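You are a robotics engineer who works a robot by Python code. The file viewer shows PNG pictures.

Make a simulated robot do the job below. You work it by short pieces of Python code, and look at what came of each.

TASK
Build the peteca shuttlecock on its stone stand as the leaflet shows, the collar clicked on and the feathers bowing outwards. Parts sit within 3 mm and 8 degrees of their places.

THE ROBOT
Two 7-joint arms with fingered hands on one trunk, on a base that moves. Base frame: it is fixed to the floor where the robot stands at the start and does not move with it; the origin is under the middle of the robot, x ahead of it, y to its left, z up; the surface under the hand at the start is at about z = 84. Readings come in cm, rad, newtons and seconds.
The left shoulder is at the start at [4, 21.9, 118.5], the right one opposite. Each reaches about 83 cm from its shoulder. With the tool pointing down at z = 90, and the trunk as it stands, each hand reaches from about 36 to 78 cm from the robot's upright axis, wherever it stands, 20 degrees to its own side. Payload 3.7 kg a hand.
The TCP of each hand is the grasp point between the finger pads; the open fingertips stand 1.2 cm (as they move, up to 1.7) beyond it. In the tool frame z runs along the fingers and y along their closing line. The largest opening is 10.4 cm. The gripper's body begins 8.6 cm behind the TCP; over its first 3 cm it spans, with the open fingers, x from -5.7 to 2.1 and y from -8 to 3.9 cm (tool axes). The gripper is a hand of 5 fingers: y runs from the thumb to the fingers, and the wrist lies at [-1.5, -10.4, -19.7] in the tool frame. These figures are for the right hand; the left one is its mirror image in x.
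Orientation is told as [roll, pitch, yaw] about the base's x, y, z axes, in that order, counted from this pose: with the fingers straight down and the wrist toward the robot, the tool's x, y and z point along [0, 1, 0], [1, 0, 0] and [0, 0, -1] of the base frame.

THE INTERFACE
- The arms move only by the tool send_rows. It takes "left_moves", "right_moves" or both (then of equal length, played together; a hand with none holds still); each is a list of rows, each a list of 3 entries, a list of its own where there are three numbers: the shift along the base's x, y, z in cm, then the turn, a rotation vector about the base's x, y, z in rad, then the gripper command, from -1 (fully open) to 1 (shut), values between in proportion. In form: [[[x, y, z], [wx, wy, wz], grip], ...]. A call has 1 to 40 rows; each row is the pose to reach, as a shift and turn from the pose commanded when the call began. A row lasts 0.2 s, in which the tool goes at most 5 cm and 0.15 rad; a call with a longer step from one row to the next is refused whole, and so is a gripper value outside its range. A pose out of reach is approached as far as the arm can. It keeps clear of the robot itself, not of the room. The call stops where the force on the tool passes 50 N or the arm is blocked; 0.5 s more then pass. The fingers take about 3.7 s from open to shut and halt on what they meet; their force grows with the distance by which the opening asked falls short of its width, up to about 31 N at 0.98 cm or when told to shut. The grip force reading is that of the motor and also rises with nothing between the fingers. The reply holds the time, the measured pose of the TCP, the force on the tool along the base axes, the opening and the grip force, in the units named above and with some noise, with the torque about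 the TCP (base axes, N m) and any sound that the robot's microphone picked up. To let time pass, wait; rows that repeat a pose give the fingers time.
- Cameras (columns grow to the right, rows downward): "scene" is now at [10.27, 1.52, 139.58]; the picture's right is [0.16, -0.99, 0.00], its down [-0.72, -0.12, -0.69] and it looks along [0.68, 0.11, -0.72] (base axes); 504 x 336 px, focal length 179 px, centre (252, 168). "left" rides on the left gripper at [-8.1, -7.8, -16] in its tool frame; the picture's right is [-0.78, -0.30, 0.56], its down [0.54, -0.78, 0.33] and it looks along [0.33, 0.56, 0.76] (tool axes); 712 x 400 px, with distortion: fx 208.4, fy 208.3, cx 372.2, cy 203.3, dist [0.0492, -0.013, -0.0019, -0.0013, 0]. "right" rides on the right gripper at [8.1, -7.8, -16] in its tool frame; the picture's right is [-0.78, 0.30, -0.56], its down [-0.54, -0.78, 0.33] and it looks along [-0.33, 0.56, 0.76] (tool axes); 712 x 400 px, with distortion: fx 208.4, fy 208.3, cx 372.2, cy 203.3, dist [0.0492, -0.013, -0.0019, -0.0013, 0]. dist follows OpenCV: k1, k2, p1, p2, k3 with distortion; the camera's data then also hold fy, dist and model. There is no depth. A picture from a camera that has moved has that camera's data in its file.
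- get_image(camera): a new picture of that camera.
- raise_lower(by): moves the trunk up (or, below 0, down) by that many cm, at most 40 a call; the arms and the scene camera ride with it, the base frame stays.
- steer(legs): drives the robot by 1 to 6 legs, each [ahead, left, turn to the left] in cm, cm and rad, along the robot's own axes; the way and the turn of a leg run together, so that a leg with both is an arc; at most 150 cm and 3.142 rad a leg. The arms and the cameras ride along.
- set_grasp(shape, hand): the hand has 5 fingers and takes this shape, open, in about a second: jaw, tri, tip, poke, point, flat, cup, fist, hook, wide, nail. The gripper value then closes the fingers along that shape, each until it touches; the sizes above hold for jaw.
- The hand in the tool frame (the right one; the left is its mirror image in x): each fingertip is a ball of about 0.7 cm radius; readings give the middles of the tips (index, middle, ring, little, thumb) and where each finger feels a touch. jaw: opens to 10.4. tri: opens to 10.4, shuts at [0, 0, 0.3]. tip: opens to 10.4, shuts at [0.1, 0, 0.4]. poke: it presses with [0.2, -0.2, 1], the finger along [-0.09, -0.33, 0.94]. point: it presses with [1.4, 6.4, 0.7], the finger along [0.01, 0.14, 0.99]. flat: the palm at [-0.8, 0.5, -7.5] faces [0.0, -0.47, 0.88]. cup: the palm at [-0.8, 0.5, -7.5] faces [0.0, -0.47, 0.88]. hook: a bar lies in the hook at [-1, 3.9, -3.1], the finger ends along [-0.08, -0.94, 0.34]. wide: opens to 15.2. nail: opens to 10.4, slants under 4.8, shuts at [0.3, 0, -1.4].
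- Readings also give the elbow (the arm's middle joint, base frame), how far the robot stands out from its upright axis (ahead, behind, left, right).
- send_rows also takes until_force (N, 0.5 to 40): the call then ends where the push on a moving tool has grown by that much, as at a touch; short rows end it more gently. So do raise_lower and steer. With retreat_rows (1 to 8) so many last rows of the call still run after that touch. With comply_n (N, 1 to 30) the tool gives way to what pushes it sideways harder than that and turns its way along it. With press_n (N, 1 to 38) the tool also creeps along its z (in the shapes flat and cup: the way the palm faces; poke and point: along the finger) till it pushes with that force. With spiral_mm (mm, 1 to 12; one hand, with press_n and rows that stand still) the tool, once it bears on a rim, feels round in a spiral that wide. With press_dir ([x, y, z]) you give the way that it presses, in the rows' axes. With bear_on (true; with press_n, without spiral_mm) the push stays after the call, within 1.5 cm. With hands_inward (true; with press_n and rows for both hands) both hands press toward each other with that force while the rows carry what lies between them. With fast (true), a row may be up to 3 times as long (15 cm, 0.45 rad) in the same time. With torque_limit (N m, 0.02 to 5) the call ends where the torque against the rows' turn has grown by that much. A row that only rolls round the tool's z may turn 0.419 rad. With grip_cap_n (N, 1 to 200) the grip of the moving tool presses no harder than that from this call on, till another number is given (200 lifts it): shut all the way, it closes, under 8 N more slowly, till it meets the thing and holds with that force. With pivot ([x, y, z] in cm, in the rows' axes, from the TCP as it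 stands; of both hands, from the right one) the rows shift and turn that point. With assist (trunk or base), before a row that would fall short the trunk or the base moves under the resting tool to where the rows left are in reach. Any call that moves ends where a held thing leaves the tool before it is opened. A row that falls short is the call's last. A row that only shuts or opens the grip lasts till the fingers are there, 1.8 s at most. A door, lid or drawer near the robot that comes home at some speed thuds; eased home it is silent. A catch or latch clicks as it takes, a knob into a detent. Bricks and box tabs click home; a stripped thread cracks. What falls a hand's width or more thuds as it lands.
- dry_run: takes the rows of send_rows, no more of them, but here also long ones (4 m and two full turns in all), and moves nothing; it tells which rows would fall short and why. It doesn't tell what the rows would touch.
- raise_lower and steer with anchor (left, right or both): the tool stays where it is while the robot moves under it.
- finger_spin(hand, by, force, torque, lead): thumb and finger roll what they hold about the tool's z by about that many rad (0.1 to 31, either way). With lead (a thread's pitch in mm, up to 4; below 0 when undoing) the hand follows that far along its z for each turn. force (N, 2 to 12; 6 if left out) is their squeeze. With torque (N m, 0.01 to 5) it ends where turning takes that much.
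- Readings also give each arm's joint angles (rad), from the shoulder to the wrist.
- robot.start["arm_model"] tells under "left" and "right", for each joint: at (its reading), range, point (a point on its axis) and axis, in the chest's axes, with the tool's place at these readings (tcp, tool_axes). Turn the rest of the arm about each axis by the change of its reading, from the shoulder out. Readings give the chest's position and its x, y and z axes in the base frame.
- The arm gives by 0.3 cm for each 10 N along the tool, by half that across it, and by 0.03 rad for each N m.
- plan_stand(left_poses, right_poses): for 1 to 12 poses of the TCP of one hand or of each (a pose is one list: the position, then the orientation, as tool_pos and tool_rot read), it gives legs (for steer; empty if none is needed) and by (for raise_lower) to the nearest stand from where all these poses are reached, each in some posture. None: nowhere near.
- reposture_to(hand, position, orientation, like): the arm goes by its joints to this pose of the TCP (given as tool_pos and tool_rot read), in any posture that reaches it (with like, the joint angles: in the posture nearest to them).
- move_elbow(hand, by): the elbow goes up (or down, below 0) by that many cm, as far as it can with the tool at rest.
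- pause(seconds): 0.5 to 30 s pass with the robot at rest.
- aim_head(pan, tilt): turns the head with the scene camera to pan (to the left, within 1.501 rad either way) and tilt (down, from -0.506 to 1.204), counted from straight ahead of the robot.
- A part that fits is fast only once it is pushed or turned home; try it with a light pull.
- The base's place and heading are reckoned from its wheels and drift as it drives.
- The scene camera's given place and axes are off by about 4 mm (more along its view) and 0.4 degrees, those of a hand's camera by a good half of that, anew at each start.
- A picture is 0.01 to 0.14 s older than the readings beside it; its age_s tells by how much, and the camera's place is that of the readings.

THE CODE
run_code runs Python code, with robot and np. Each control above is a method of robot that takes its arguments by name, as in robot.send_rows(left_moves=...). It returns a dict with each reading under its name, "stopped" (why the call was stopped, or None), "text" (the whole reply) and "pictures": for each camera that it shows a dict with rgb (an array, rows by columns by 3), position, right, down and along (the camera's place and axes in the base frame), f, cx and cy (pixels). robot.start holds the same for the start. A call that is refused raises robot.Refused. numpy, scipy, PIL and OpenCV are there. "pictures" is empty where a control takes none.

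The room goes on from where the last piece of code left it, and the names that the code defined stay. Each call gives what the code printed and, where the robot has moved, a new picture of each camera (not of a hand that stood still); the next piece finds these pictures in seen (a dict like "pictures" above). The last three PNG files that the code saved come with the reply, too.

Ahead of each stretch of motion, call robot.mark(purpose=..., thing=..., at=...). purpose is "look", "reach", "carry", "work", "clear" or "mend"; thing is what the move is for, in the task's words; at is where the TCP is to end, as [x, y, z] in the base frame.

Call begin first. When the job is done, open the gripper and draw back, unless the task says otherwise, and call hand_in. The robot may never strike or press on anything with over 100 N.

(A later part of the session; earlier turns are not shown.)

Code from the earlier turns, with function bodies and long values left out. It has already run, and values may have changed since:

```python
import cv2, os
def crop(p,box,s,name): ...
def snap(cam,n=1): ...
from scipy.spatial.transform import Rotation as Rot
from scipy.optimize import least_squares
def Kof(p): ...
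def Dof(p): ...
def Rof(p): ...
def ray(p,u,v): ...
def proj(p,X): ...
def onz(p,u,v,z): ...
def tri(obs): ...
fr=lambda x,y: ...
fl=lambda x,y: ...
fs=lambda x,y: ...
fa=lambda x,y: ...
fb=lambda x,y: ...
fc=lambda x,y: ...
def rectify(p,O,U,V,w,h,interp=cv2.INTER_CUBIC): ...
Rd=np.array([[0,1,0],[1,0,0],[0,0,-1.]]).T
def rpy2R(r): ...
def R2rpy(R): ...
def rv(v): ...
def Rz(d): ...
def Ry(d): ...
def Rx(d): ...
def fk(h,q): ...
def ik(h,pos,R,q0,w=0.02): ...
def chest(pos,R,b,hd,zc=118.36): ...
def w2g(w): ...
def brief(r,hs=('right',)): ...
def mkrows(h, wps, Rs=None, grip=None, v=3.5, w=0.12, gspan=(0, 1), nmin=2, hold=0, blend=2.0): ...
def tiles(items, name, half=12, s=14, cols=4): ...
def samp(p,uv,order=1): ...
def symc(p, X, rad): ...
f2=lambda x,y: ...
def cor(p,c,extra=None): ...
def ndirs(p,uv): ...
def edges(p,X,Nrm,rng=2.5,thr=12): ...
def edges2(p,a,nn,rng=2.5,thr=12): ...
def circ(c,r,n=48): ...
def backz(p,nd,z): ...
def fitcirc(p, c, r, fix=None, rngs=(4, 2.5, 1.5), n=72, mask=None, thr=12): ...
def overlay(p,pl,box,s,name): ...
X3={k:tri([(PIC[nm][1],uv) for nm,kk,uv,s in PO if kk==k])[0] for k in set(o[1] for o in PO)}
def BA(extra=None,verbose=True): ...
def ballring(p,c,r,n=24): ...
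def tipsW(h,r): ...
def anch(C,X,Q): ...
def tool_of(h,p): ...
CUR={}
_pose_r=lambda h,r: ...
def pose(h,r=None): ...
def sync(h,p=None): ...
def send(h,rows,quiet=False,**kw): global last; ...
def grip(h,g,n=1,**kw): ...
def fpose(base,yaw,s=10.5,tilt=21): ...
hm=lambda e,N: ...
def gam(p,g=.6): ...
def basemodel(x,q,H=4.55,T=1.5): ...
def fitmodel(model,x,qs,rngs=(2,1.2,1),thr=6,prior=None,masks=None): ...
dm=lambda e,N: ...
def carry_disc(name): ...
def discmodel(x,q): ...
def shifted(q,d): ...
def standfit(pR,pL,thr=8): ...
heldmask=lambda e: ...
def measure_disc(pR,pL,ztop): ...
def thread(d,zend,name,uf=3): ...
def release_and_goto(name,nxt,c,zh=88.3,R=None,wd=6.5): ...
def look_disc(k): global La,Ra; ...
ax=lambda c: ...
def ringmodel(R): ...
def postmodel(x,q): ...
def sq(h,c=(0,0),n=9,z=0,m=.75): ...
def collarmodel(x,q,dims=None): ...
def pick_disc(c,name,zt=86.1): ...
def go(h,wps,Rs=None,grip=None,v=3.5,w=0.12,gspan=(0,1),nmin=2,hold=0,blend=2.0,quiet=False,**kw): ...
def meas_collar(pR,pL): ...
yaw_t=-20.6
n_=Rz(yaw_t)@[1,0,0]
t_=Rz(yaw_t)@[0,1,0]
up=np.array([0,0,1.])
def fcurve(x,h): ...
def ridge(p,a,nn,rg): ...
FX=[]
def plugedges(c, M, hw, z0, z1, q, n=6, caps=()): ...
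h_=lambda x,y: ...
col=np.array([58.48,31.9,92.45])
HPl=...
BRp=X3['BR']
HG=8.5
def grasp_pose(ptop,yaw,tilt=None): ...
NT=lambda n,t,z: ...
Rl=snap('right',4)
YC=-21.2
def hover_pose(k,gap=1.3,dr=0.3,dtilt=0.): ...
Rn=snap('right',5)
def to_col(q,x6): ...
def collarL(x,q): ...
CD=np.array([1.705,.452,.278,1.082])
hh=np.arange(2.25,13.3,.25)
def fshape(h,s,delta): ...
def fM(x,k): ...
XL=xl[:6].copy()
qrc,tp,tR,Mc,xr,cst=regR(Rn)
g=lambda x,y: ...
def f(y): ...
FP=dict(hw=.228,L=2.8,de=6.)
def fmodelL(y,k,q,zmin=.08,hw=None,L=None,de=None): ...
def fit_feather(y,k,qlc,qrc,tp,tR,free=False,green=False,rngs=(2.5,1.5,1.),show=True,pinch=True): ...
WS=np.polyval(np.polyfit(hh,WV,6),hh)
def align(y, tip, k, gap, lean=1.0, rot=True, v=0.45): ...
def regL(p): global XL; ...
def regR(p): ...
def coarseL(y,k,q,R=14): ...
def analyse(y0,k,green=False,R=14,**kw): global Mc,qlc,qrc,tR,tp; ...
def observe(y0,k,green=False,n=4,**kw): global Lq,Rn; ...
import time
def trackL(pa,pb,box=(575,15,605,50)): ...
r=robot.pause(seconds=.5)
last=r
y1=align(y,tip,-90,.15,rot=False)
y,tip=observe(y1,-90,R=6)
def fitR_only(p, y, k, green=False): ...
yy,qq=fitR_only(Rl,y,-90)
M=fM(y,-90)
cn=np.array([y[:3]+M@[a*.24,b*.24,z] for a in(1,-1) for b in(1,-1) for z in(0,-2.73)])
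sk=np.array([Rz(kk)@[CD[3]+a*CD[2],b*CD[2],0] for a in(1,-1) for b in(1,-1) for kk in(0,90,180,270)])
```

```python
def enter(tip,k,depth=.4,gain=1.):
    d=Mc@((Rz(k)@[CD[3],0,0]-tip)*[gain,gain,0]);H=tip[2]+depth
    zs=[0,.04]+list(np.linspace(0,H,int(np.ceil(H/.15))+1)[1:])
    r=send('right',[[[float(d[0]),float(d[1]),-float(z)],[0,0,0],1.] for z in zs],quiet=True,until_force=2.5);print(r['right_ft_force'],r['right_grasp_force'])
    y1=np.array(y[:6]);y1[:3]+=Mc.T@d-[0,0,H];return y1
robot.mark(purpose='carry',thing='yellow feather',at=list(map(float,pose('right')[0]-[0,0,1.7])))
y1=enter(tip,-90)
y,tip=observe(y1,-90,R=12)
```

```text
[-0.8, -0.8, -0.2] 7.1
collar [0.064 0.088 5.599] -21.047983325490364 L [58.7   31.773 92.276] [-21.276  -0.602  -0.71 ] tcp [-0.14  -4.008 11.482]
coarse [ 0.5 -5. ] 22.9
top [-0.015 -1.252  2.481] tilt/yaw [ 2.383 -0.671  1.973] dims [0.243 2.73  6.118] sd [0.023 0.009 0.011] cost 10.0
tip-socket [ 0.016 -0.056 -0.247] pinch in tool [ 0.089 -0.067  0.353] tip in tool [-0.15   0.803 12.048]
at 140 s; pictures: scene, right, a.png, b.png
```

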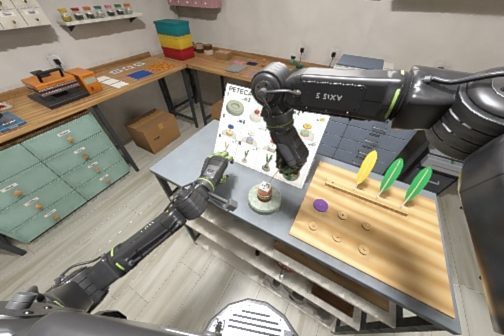

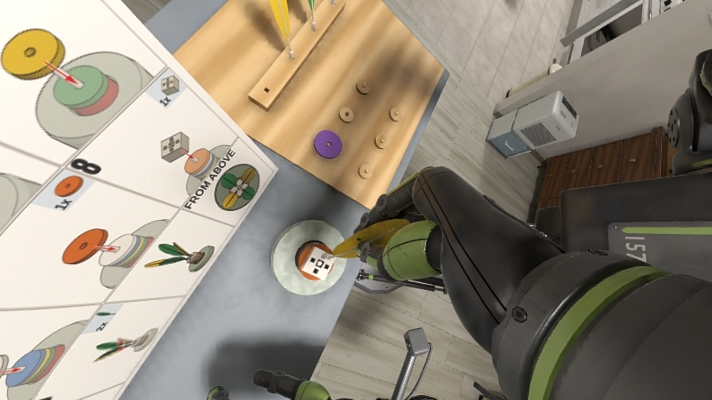

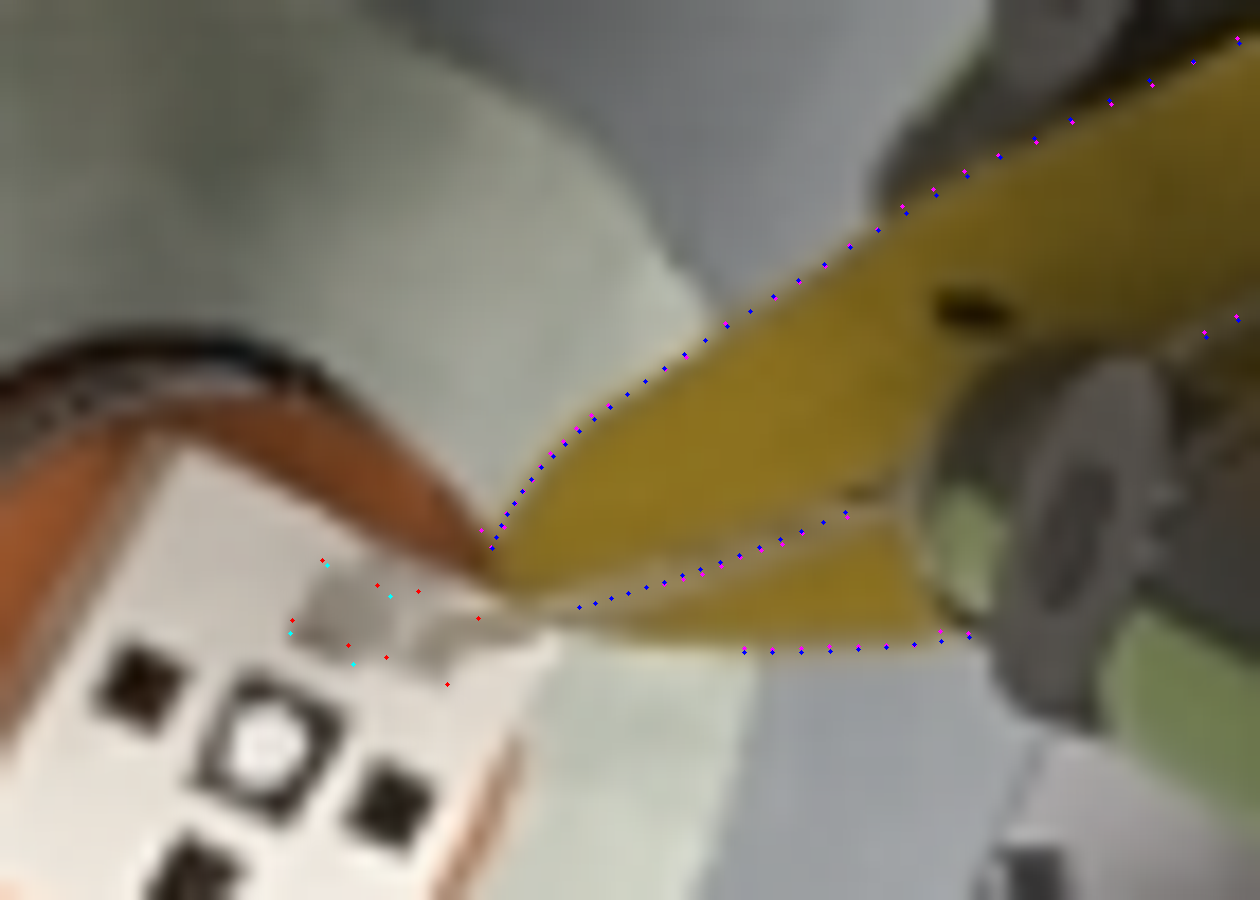

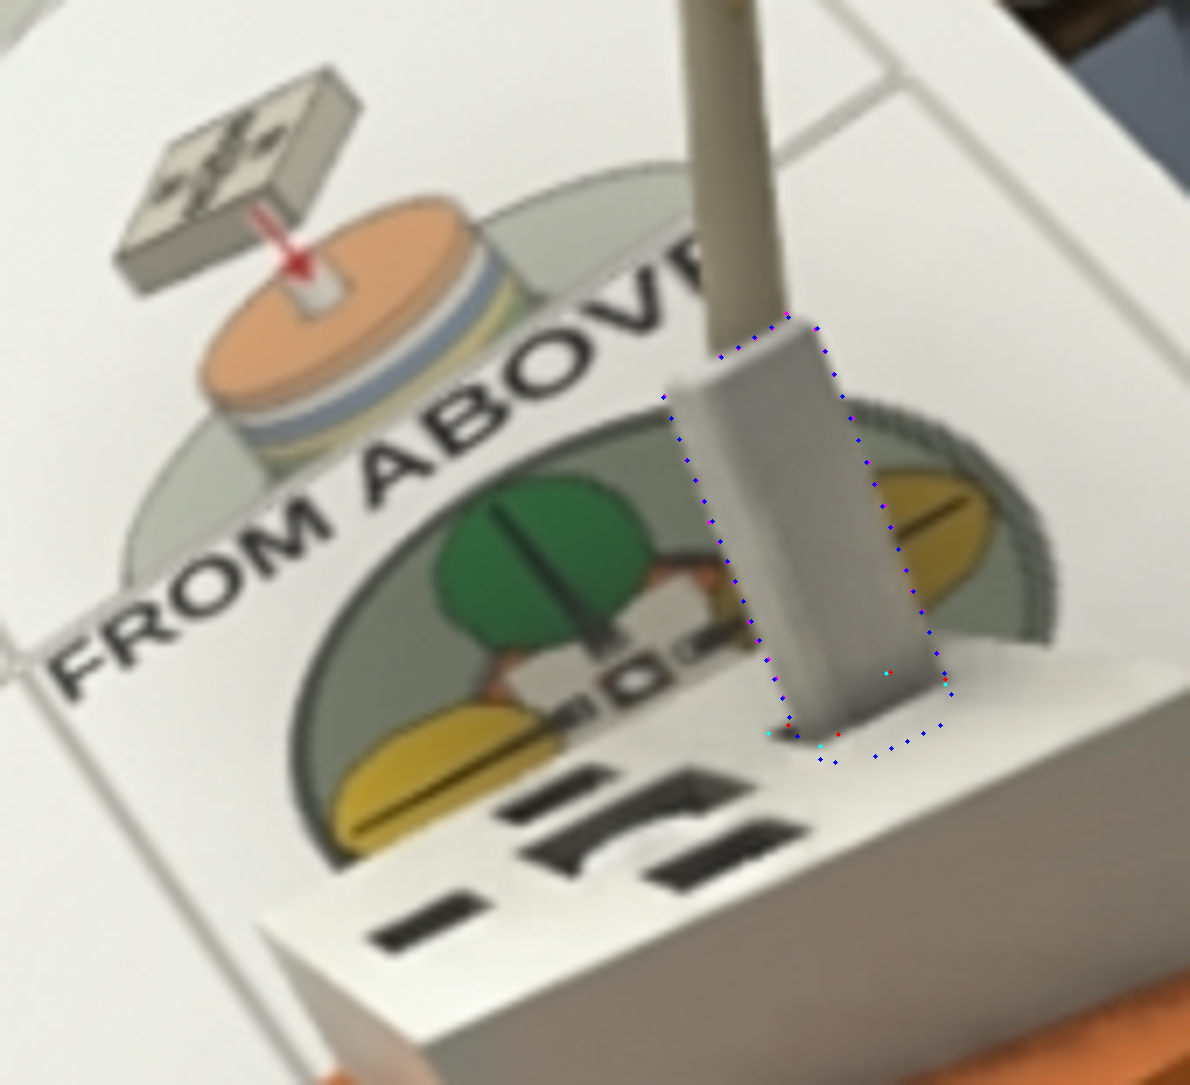

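```python
def sink(k,H,lean=.5,uf=2.,step=.15,**kw):
    # move the pinch point so the plug stands at the wanted lean over the socket's middle, and go down H
    M=fM(y,k);pin=y[:3]+M@fshape([HG],0,FP['de'])[0];Mw=Rz(k)@Ry(lean);tw=Rz(k)@[CD[3],0,tip[2]]
    d=Mc@((tw+Mw@(fshape([HG],0,FP['de'])[0]+[0,0,FP['L']])-pin)*[1,1,0]);N=int(np.ceil(H/step));print('lateral',d)
    r=send('right',[[[float(d[0]*min(1,(i+1)/3)),float(d[1]*min(1,(i+1)/3)),-float(H*(i+1)/N)],[0,0,0],1.] for i in range(N)],until_force=uf,**kw)
    return r
def guess_from_tool(k,tt,lean=.5):
    global Rn,Lq
    Rn=snap('right',4);Lq=snap('left',4);sync('right',Rn);_,tp_,tR_,*_=regR(Rn);z=(tp_+tR_@tt)[2];Mw=Rz(k)@Ry(lean)
    return np.r_[Rz(k)@[CD[3],0,z]+Mw@[0,0,FP['L']],Rot.from_matrix(Mw@Rz(-k)).as_rotvec()]
tt=tR.T@(tip-tp)
r=sink(-90,1.35)
y,tip=analyse(guess_from_tool(-90,tt),-90,R=10)
```

```text
lateral [0.194 0.388 0.   ]
clock: 143.1
right_tool_pos: [56.89, 28.61, 102.92]
right_tool_rot: [0.021, 0.306, -1.953]
right_ft_force: [-0.5, 0.0, 1.2]
right_torque: [-0.03, -0.01, 0.06]
right_width: 0.0
right_grasp_force: 7.4
right_fingertips: [[0.92, 0.51, 0.39], [-0.88, 0.63, 0.38], [-2.5, -0.47, -6.43], [-3.75, -0.58, -7.15], [-0.02, -0.68, 0.3]]
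right_touch: [[0.86, -0.05, 0.38], [-0.96, 0.04, 0.4], -, -, [0.05, -0.2, 0.18]]
right_joint angles: [1.874, 0.113, -1.782, 1.414, -1.243, 1.791, 0.068]
right joints allow a turn about the tool's z of: [3.316, -3.142]
stopped in row 10 (right hand): the force on the tool changed by as much as was asked; the commanded pose now lies on the row's line, as far along as the tool got
collar [0.031 0.096 5.494] -20.935967192253255 L [58.693 31.76  92.29 ] [-21.099  -0.647  -0.695] tcp [-0.041 -3.58  10.393]
coarse [0.5 5. ] 21.1
top [ 0.049 -1.093  1.176] tilt/yaw [ 0.573 -0.776  0.86 ] dims [0.242 2.73  6.142] sd [0.024 0.01  0.015] cost 7.5
tip-socket [ 0.086  0.016 -1.554] pinch in tool [-0.009 -0.033  0.484] tip in tool [-0.174  1.203 12.148]
at 143 s; pictures: scene, right, a.png, b.png
```

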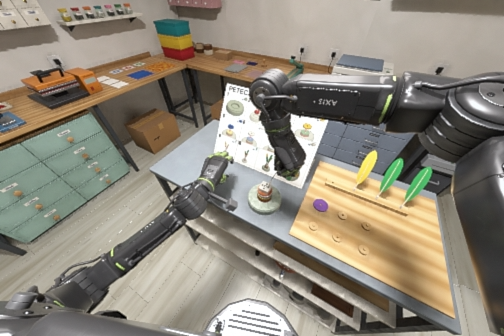

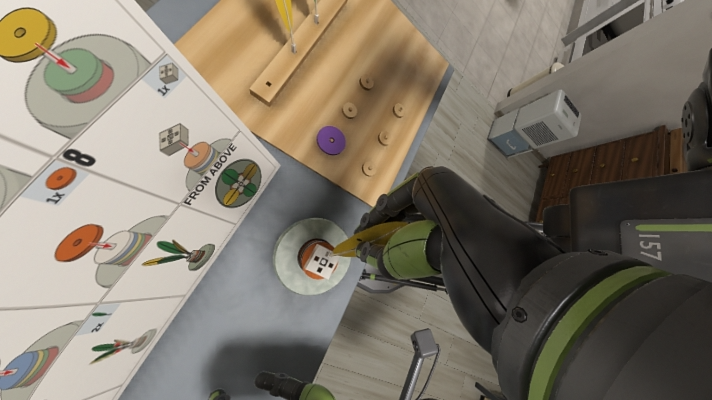

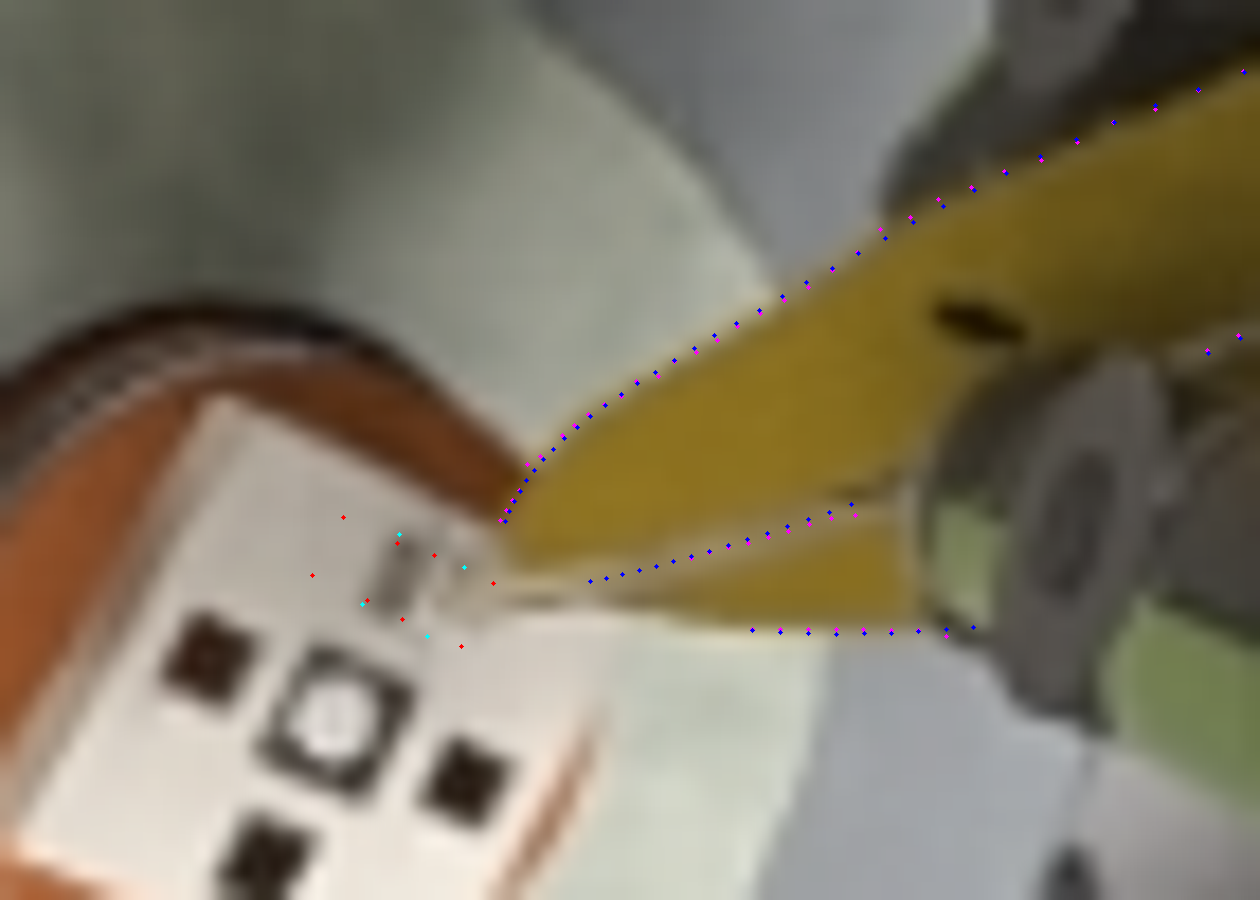

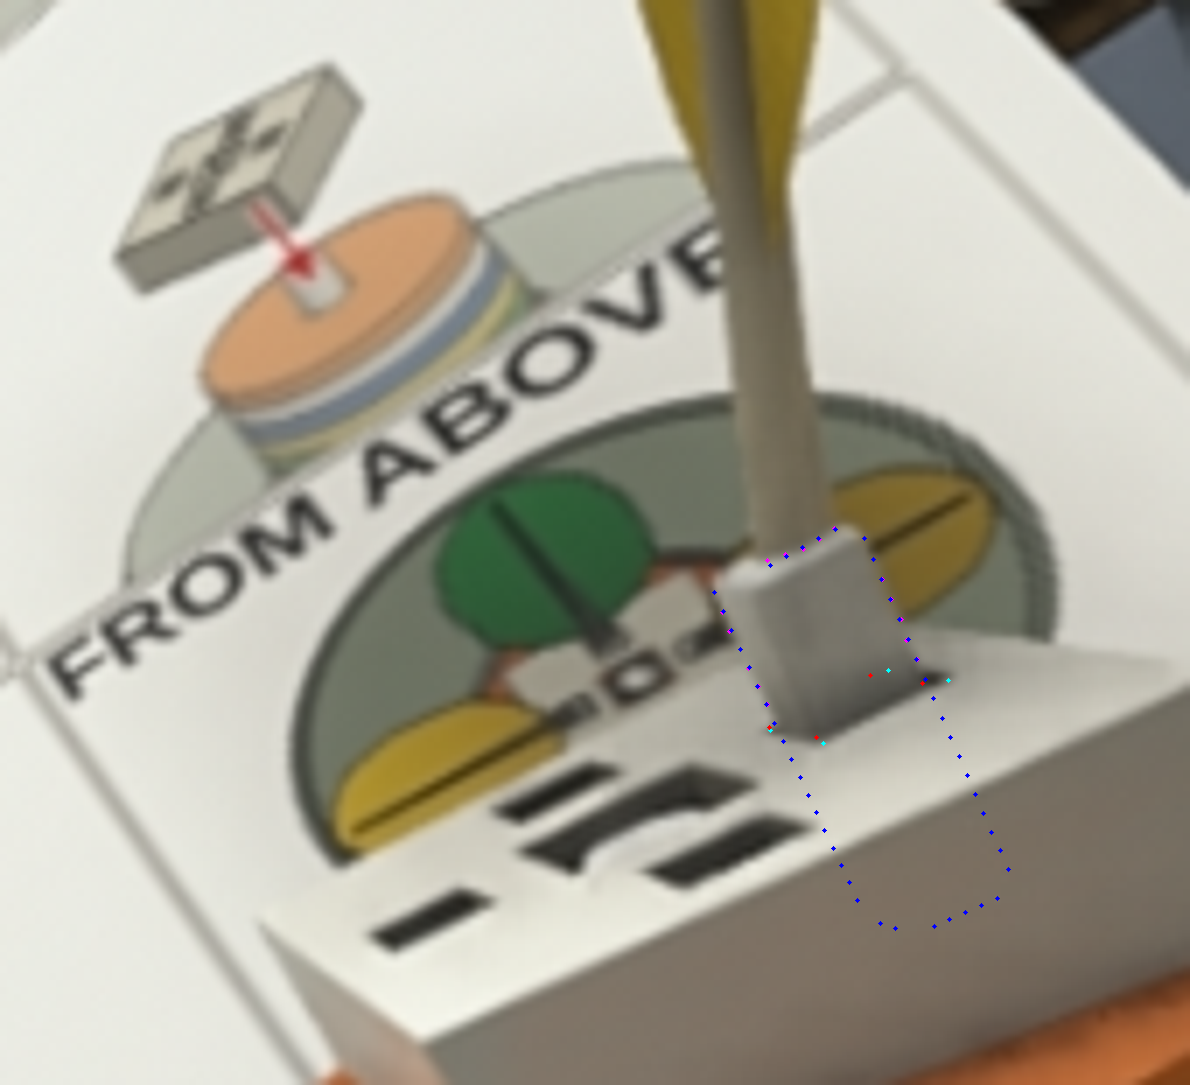

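```python
def release_feather(k,name):
    p,RR=pose('right');a=Mc@Rz(k)@[1,0,0]
    robot.mark(purpose='clear',thing=name,at=list(map(float,p+4*a+[0,0,8])))
    r=send('right',[[list(map(float,.05*a)),[0,0,0],w2g(1.0)],[list(map(float,.15*a)),[0,0,0],w2g(2.0)],[list(map(float,.15*a)),[0,0,0],w2g(3.2)]],quiet=True);print(r['right_width'],r.get('right_touch'))
    return p+.6*a+[0,0,.6],p+.5*a+8.5*(np.sin(.45)*a+np.cos(.45)*up),RR
w1,w2,RR=release_feather(-90,'yellow feather')
assert last['right_width']>2.5
gp,gR=grasp_pose(FX[1][:3]+.06*n_,yaw_t);zt=gR[:,2];print(w2,w2@n_,w2@t_)
robot.mark(purpose='reach',thing='yellow feather',at=list(map(float,gp)))
r=go('right',[w1,w2,NT(56,27,109),gp-10*zt-3*n_+[0,0,.5],gp-10*zt,gp-3*zt],[RR,RR,Rz(yaw_t-30)@Ry(22)@Rd,gR,gR,gR],w2g(3.2),v=3.2,w=.135,blend=1.0)
Rj=snap('right',4);Lj=snap('left',3);pp,RR=sync('right',Rj);print(pp,gp-3*zt,R2rpy(RR),R2rpy(gR))
q=cor(Rj,'right')
overlay(gam(Rj,.8),[proj(q,fcurve(FX[1],np.arange(0,13.6,.5)))],(290,180,440,320),8,'a.png');crop(Lj,(480,0,712,260),4,'b.png')
```

```text
2.92 None
[ 55.51   24.696 110.488] 43.27133024680768 42.64723159246782
clock: 150.1
right_tool_pos: [71.29, -1.85, 99.12]
right_tool_rot: [0.0, 0.445, -0.364]
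right_ft_force: [0.5, 0.6, -0.4]
right_torque: [-0.01, 0.01, 0.0]
right_width: 2.97
right_grasp_force: 0.1
right_fingertips: [[0.9, 2.35, 0.4], [-0.87, 2.36, 0.38], [-2.44, -0.69, -5.65], [-3.63, -0.78, -6.2], [0.01, -2.33, 0.28]]
right_joint angles: [1.754, 0.649, -1.852, 0.988, -1.484, 1.353, -2.449]
right joints allow a turn about the tool's z of: [0.873, -0.349]
[71.204 -1.947 99.065] [71.236 -1.871 99.134] [ 0.001  0.447 -0.365] [ 0.     0.448 -0.36 ]
at 150 s; pictures: scene, right, a.png, b.png
```

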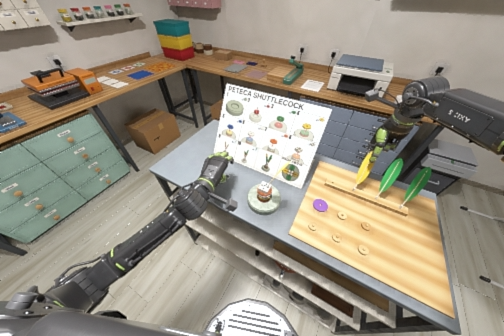

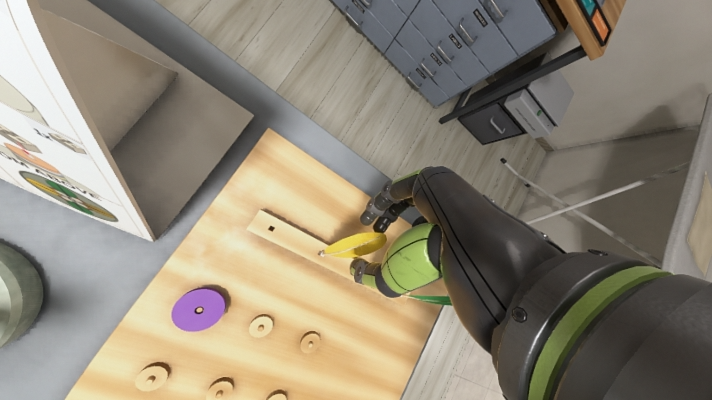

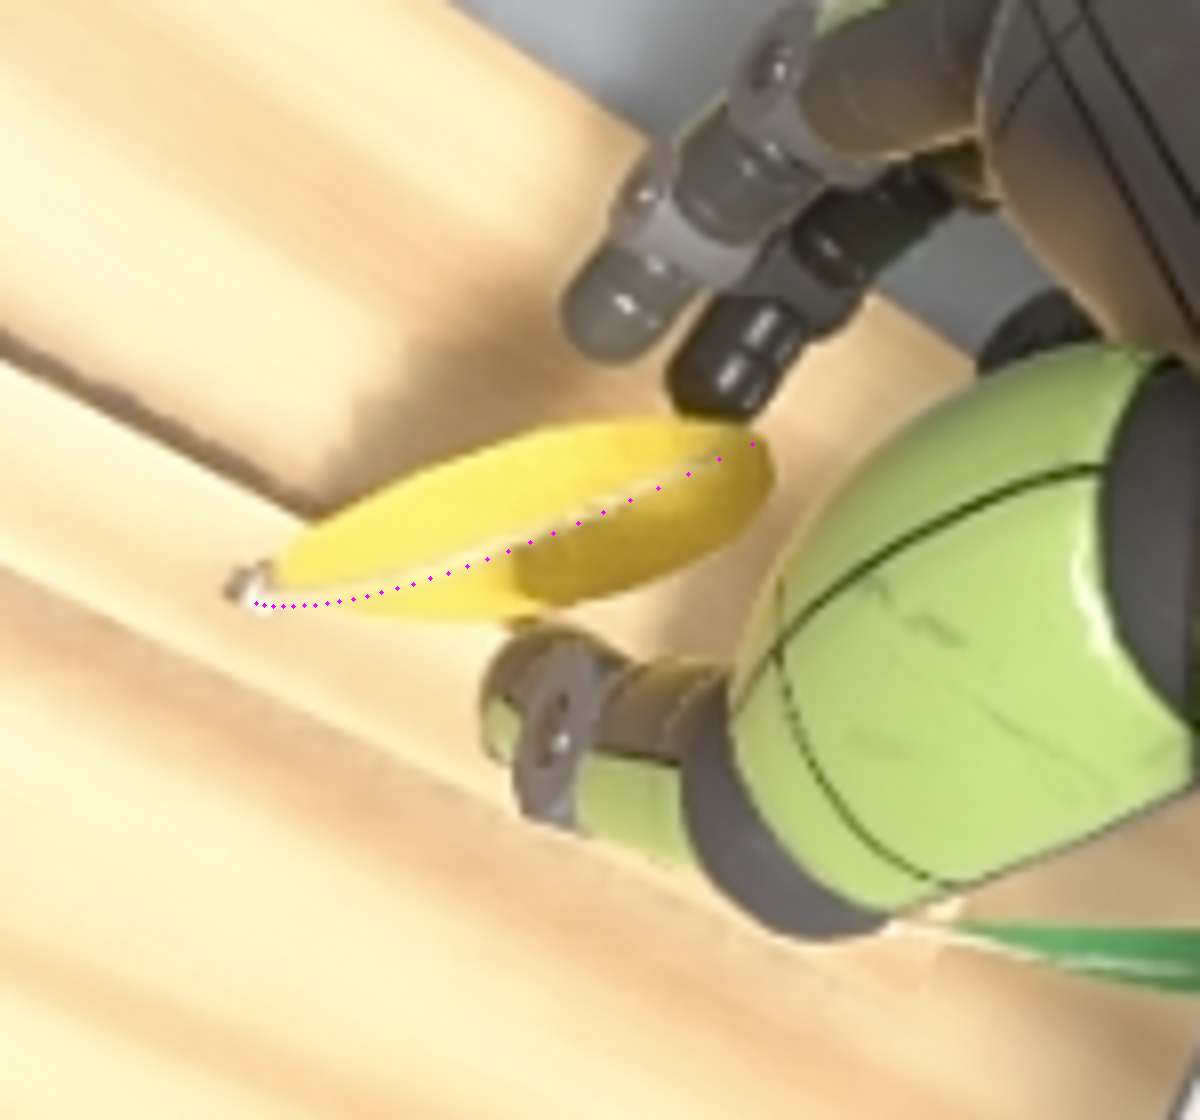

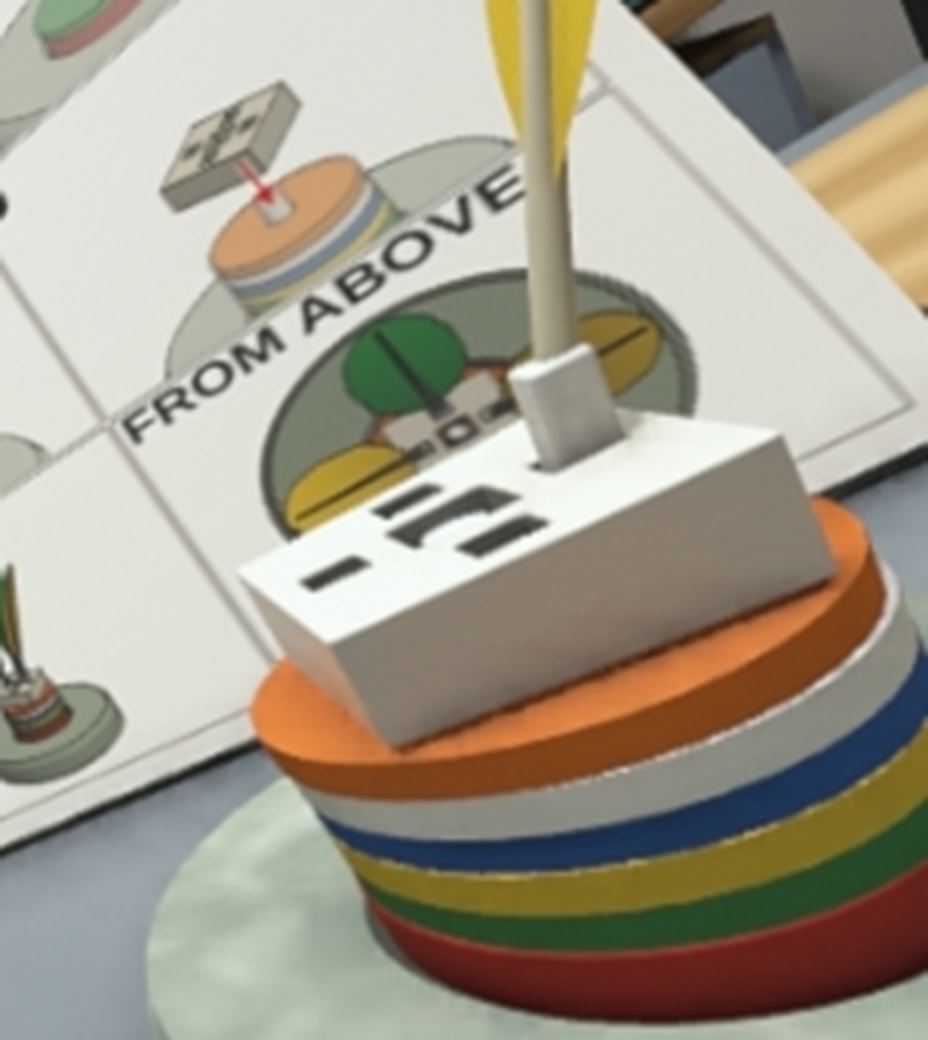

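```python
from scipy.spatial import cKDTree
HS=np.array([[.9,.6,.4,.8],[-.9,.6,.4,.8],[0,-.65,.3,.8],[.9,2.6,-.6,1.1],[-.9,2.6,-.6,1.1],[.9,4.6,-2.8,1.3],[-.9,4.6,-2.8,1.3],[1,3.5,-7.5,1.6],[-1.7,3.5,-7.5,1.6],[-4.4,3.3,-7.5,1.6],[-2.6,2,-3.5,1.3],[-4.3,2,-4.5,1.3],[-3,-.5,-6,1.5],[0,-2.5,-1,1.2],[0,-3.6,-3.5,1.5],[.3,-3,-7,2.2],[-1.6,-1,-11,4.],[-1.5,-5,-13,4.2],[-1.5,-10.4,-19.7,6],[8.5,-8.5,-17,2.5]])
def fcloud(top,yaw,de):
    P=np.vstack([fshape(hh,s*WS,de) for s in(-1,0,1)]+[fshape([0,1,13.6],0,de),np.array([[0,0,-1.4],[0,0,-2.8]])]);return P@Rz(yaw).T+top
a_,b_=np.meshgrid(np.linspace(0,1,45),np.linspace(0,1,32));TRp=X3['TR']
LEAF=(BRp+a_[...,None]*43*t_+b_[...,None]*(TRp-BRp)).reshape(-1,3)
plh,Rlh=tool_of('left',Lj);camL=Lj['position']-1.4*Lj['along']
LEFT=np.vstack([HPl@Rlh.T+plh,camL+2.3*np.vstack([np.eye(3),-np.eye(3)]),camL+[0,0,3.3]])
placed=[-90];inrack=[2,3]
TIP_T=np.array([-.23,1.1,12.15]);HT=17.7
def hover2(k,gap):
    yaw=np.degrees(XL[3])+k;R=Rz(yaw)@Ry(HT)@Rd;return col+Rz(yaw)@[CD[3],0,gap]-R@TIP_T,R
_p,_R=hover2(0,0);FT=(fcloud(col+Rz(np.degrees(XL[3]))@[CD[3],0,2.73],np.degrees(XL[3]),5.2)-_p)@_R
def clearance(rows,p0,R0_,held):
    O={'leaf':LEAF,'left':LEFT,'stack':np.vstack([circ(col-[0,0,z],2.5,16)[0] for z in(0,2,4)])}
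    for k in placed: O['placed%d'%k]=fcloud(col+Rz(YC+k)@[1.17,0,1.18],YC+k,3)
    for i in inrack: O['rack%d'%i]=fcloud(FX[i][:3],yaw_t,0)
    out={}
    for nm,P in O.items():
        T=cKDTree(P);dh=[];df=[]
        for r in rows:
            p=p0+r[0];R=rv(r[1])@R0_;dh.append((T.query(HS[:,:3]@R.T+p)[0]-HS[:,3]).min());df.append(T.query(FT@R.T+p)[0].min() if held else 99)
        out[nm]=(round(min(dh),1),int(np.argmin(dh)),round(min(df),1),int(np.argmin(df)))
    print(len(rows),'rows',{k:tuple(map(float,v)) for k,v in out.items()})
def iktrack(rows,p0,R0_,q):
    for i,r in enumerate(rows):
        q,e=ik('right',*chest(p0+r[0],rv(r[1])@R0_,[11.06,29.53],0,118.6),q)
        if i%6==0 or e>.1 or i==len(rows)-1: print(i,q,round(e,2),fk('right',q)[2][3])
HR=lambda d,t=HT:Rz(yaw_t+d)@Ry(t)@Rd
hp,hR=hover2(-270,.9);print(hp@n_,hp@t_,hp[2])
W2=([NT(58,26,106),NT(52,35,111),NT(51,46,112),NT(48,54.5,109),hp+[0,0,1.],hp],[HR(-75,22),HR(-160),HR(-225),HR(-262),hR,hR])
save=CUR['right'];CUR['right']=(gp+[0,0,3],gR)
rows=mkrows('right',*W2,v=3,w=.145,blend=1.2);clearance(rows,*CUR['right'],True);iktrack(rows,*CUR['right'],np.array(last['right_joint angles']));CUR['right']=save
rows2=[[list(map(float,gp+[0,0,3]+r[0]-save[0])),list(map(float,Rot.from_matrix(rv(r[1])@gR@save[1].T).as_rotvec())),r[2]] for r in rows][:40]
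print(robot.dry_run(right_moves=rows2)['text'])
```

```text
43.31948127427923 54.165934095805945 105.25927336424913
36 rows {'leaf': (9.2, 0.0, 8.0, 22.0), 'left': (6.6, 35.0, 11.0, 35.0), 'stack': (11.6, 35.0, 1.6, 35.0), 'placed-90': (4.8, 25.0, 2.3, 35.0), 'rack2': (2.2, 0.0, 4.7, 0.0), 'rack3': (8.7, 1.0, 11.9, 0.0)}
0 [ 1.787  0.672 -1.886  1.072 -1.48   1.358 -2.349] 0.0 [ 29.299 -40.359   5.019]
6 [ 1.993  0.687 -2.032  1.371 -1.448  1.534 -1.319] 0.0 [ 27.514 -40.858   9.746]
12 [ 2.125  0.534 -2.131  1.389 -1.151  1.698 -0.383] 0.0 [ 28.256 -36.797  13.978]
18 [ 2.214  0.303 -2.296  1.222 -0.682  1.694  0.404] 0.0 [ 29.113 -30.169  17.432]
24 [ 2.246  0.068 -2.513  1.017 -0.221  1.531  1.108] 0.0 [ 29.509 -23.113  18.654]
30 [ 2.223 -0.092 -2.522  0.957 -0.126  1.213  1.989] 0.0 [ 29.75  -18.057  17.895]
35 [ 2.313 -0.168 -2.526  1.276 -0.172  0.822  2.543] 0.0 [ 27.738 -15.691  19.904]
right hand would fall short: row 23, 24, 25, 26, 27, 28, 29, 30, 31, 32, 33, 34, 35, 36 (row 23: joint 7 at its end (1 is at the shoulder); short by 0.5 cm and 2.025 rad; another posture of the arm reaches the last pose; with assist the robot looks for a place from which the rows are in reach)
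right fingertips at the last pose, as now bent (base frame): [[59.5, 37.8, 104.2], [61.1, 37.2, 104.2], [62.3, 35.6, 110.9], [63.3, 35.3, 111.5], [58.8, 33.4, 105.7]]
at 150 s; pictures: scene
```

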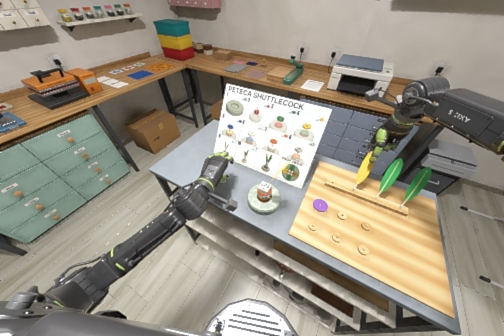

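```python
def unwrap(rows):
    prev=np.zeros(3);out=[]
    for r in rows:
        v=np.array(r[1]);n=np.linalg.norm(v)
        if n>1e-6:
            v2=v-2*np.pi*v/n
            if np.linalg.norm(v2-prev)<np.linalg.norm(v-prev): v=v2
        out.append([r[0],list(map(float,v)),r[2]]);prev=v
    return out
r2=unwrap(rows2);print(np.linalg.norm(np.diff([r[1] for r in r2],axis=0),axis=1))
print(robot.dry_run(right_moves=r2)['text'])
hp1,hR1=hover2(90,.9)
CUR['right']=(gp+[0,0,3],gR);rowsb=mkrows('right',W2[0],[HR(15,22),HR(40),HR(60),HR(80),hR1,hR1],v=3,w=.145,blend=1.2);CUR['right']=save
rowsb=[[list(map(float,gp+[0,0,3]+r[0]-save[0])),list(map(float,Rot.from_matrix(rv(r[1])@gR@save[1].T).as_rotvec())),r[2]] for r in rowsb]
print(len(rowsb),robot.dry_run(right_moves=rowsb)['text'])
```

```text
[0.095 0.143 0.143 0.143 0.143 0.143 0.143 0.143 0.143 0.143 0.143 0.143 0.143 0.143 0.143 0.143 0.143 0.143 0.143 0.143 0.144 0.144 0.144 0.144 0.144 0.144
 0.144 0.145 0.145 0.145 0.146 0.146 0.088 0.059 0.003]
every row is in reach
right fingertips at the last pose, as now bent (base frame): [[59.5, 37.8, 104.2], [61.1, 37.2, 104.2], [62.3, 35.6, 110.9], [63.3, 35.3, 111.5], [58.8, 33.4, 105.7]]
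19 right hand would fall short: row 15, 16, 17, 18, 19 (row 15: joint 7 at its end (1 is at the shoulder); short by 1.8 cm and 0.07 rad; another posture of the arm reaches the last pose; with assist the robot looks for a place from which the rows are in reach)
right fingertips at the last pose, as now bent (base frame): [[59.5, 37.8, 104.2], [61.1, 37.2, 104.2], [62.3, 35.6, 110.9], [63.3, 35.3, 111.5], [58.8, 33.4, 105.7]]
at 150 s; pictures: scene
```

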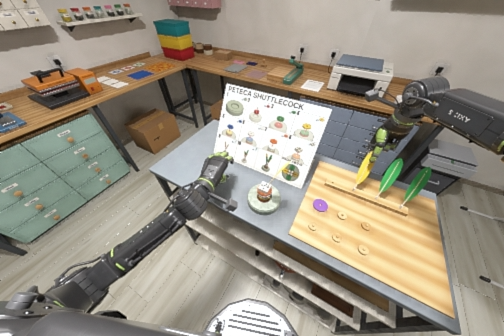

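```python
_mk=mkrows
def mkrows(*a,**k): return unwrap(_mk(*a,**k))
def pick_feather(gp,gR,name,hp):
    r=go('right',[gp],[gR],w2g(1.8),v=.9,quiet=True);assert not r['stopped']
    r=grip('right',1,2,grip_cap_n=7,quiet=True);t=r.get('right_touch');print(t,r['right_grasp_force'],r['right_mean force']);assert t and t[0] and t[1] and t[4]
    robot.mark(purpose='carry',thing=name,at=list(map(float,hp)))
    r=go('right',[gp+[0,0,3]],v=.8,quiet=True);assert not r['stopped'];print(r.get('right_touch'))
pick_feather(gp,gR,'yellow feather',hp)
r=go('right',*W2,v=3,w=.14,blend=1.2)
def guess_tool(k):
    global Rn,Lq
    Rn=snap('right',4);Lq=snap('left',4);sync('right',Rn);_,tp_,tR_,*_=regR(Rn);Mw=tR_@(Ry(HT)@Rd).T@Ry(1.)
    return np.r_[tp_+tR_@TIP_T+Mw@[0,0,FP['L']],Rot.from_matrix(Mw@Rz(-k)).as_rotvec()]
y,tip=analyse(guess_tool(90),90,R=16)
```

```text
[[0.78, 0.1, 0.35], [-0.77, 0.13, 0.33], None, None, [0.06, -0.11, 0.31]] 7.0 [-0.16, -0.15, 0.0]
[[0.85, 0.12, 0.41], [-0.91, 0.05, 0.39], None, None, [-0.04, -0.2, 0.35]]
clock: 163.7
right_tool_pos: [59.62, 35.49, 105.36]
right_tool_rot: [0.002, 0.31, 1.209]
right_ft_force: [0.2, 0.2, 0.0]
right_torque: [-0.01, -0.02, -0.02]
right_width: 0.0
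right_grasp_force: 7.4
right_fingertips: [[0.89, 0.66, 0.37], [-0.86, 0.58, 0.4], [-2.51, -0.42, -6.53], [-3.64, -0.59, -7.02], [0.04, -0.63, 0.3]]
right_touch: [[0.89, 0.12, 0.41], [-0.89, 0.1, 0.46], -, -, [0.02, -0.16, 0.3]]
right_joint angles: [2.18, -0.003, -2.227, 1.3, -0.648, 0.911, 2.822]
right joints allow a turn about the tool's z of: [0.349, -1.047]
collar [0.048 0.075 5.383] -20.963025062711083 L [58.703 31.767 92.283] [-21.052  -0.651  -0.71 ] tcp [-0.182  3.658 12.818]
coarse [ 1. -2.] 23.9
top [-0.006  0.966  3.738] tilt/yaw [-0.677  0.537  3.189] dims [0.24  2.73  4.933] sd [0.032 0.011 0.012] cost 21.3
tip-socket [-0.031 -0.149  1.008] pinch in tool [-0.124 -0.065  0.408] tip in tool [-0.157  1.038 12.076]
at 164 s; pictures: scene, right, a.png, b.png
```

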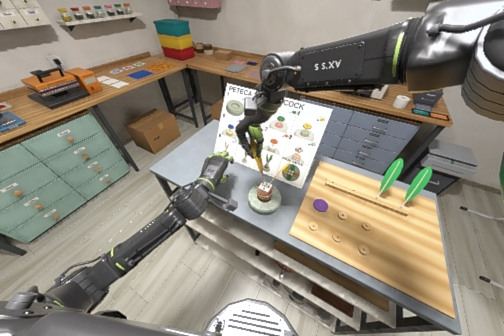

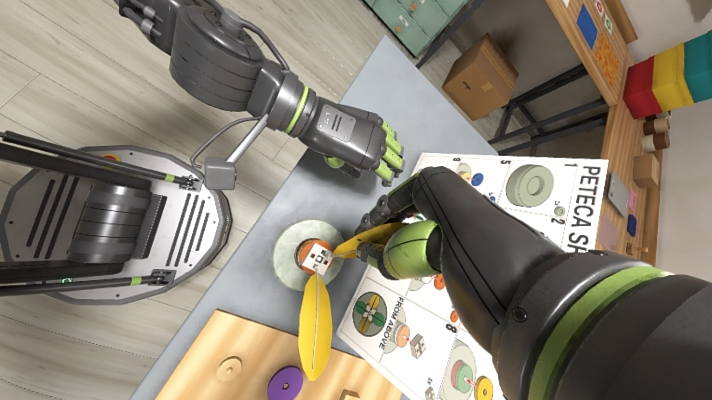

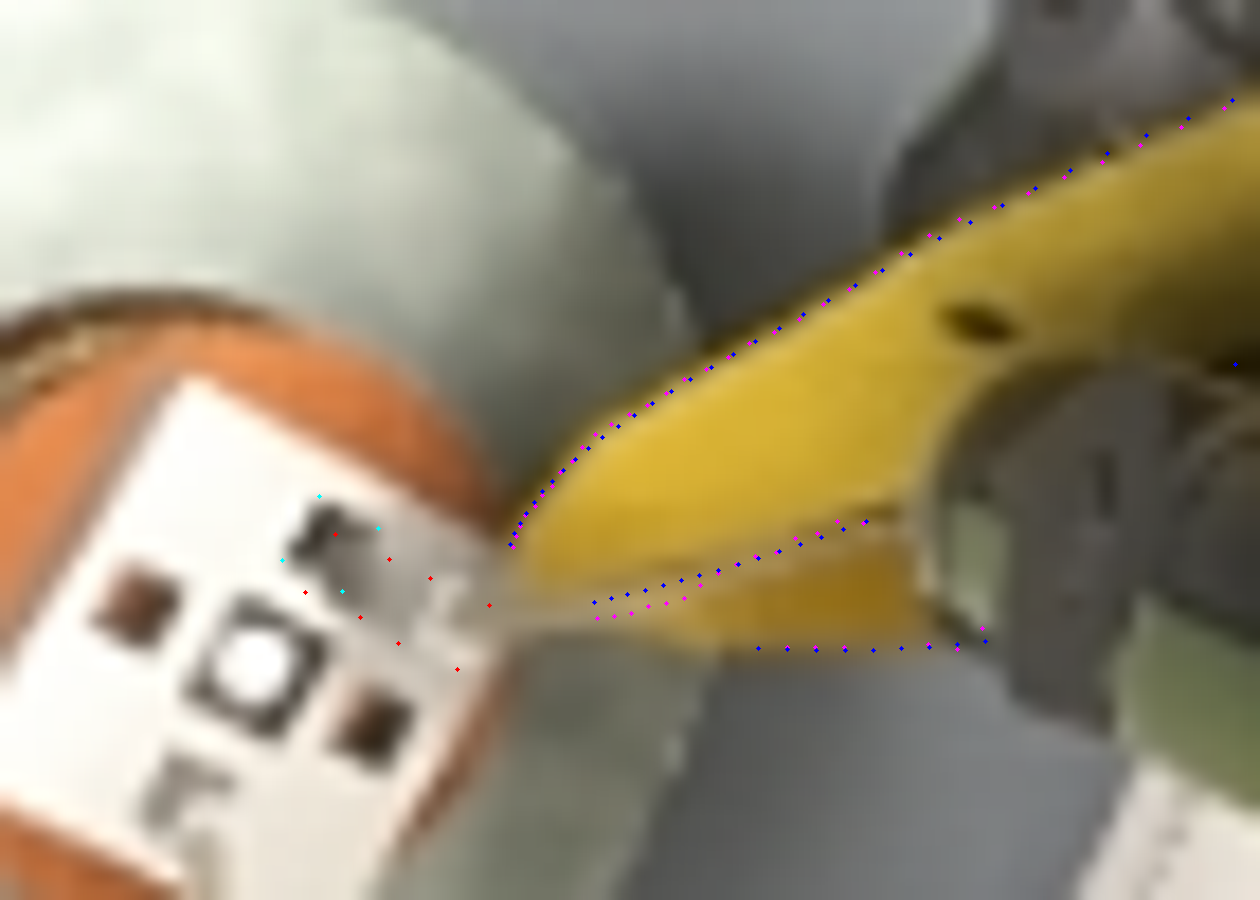

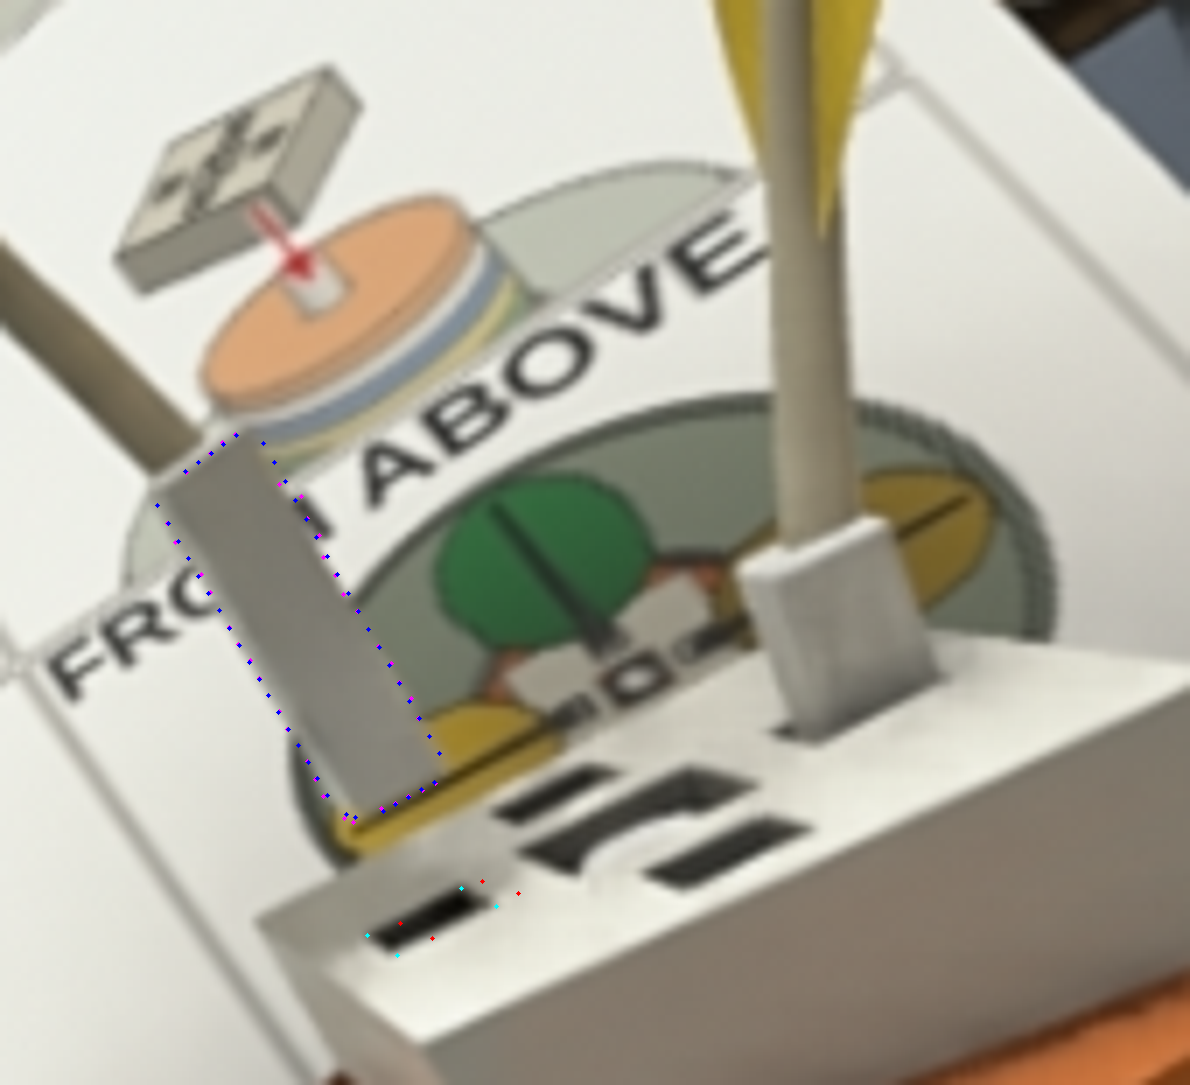

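```python
FP['de']=5.1
y[5]*=.6
y1=align(y,tip,90,.22,lean=.5)
y,tip=observe(y1,90,R=8)
```

```text
collar [0.039 0.066 5.455] -21.066765986981686 L [58.71  31.757 92.28 ] [-21.094  -0.651  -0.732] tcp [-0.219  3.705 12.096]
coarse [ 2.  -2.5] 22.8
top [-0.092  1.033  2.977] tilt/yaw [-0.825  0.338 -0.35 ] dims [0.24  2.732 5.014] sd [0.03  0.009 0.014] cost 22.4
tip-socket [-0.109 -0.089  0.246] pinch in tool [-0.195 -0.013  0.438] tip in tool [-0.133  1.057 12.11 ]
at 165 s; pictures: scene, right, a.png, b.png
```

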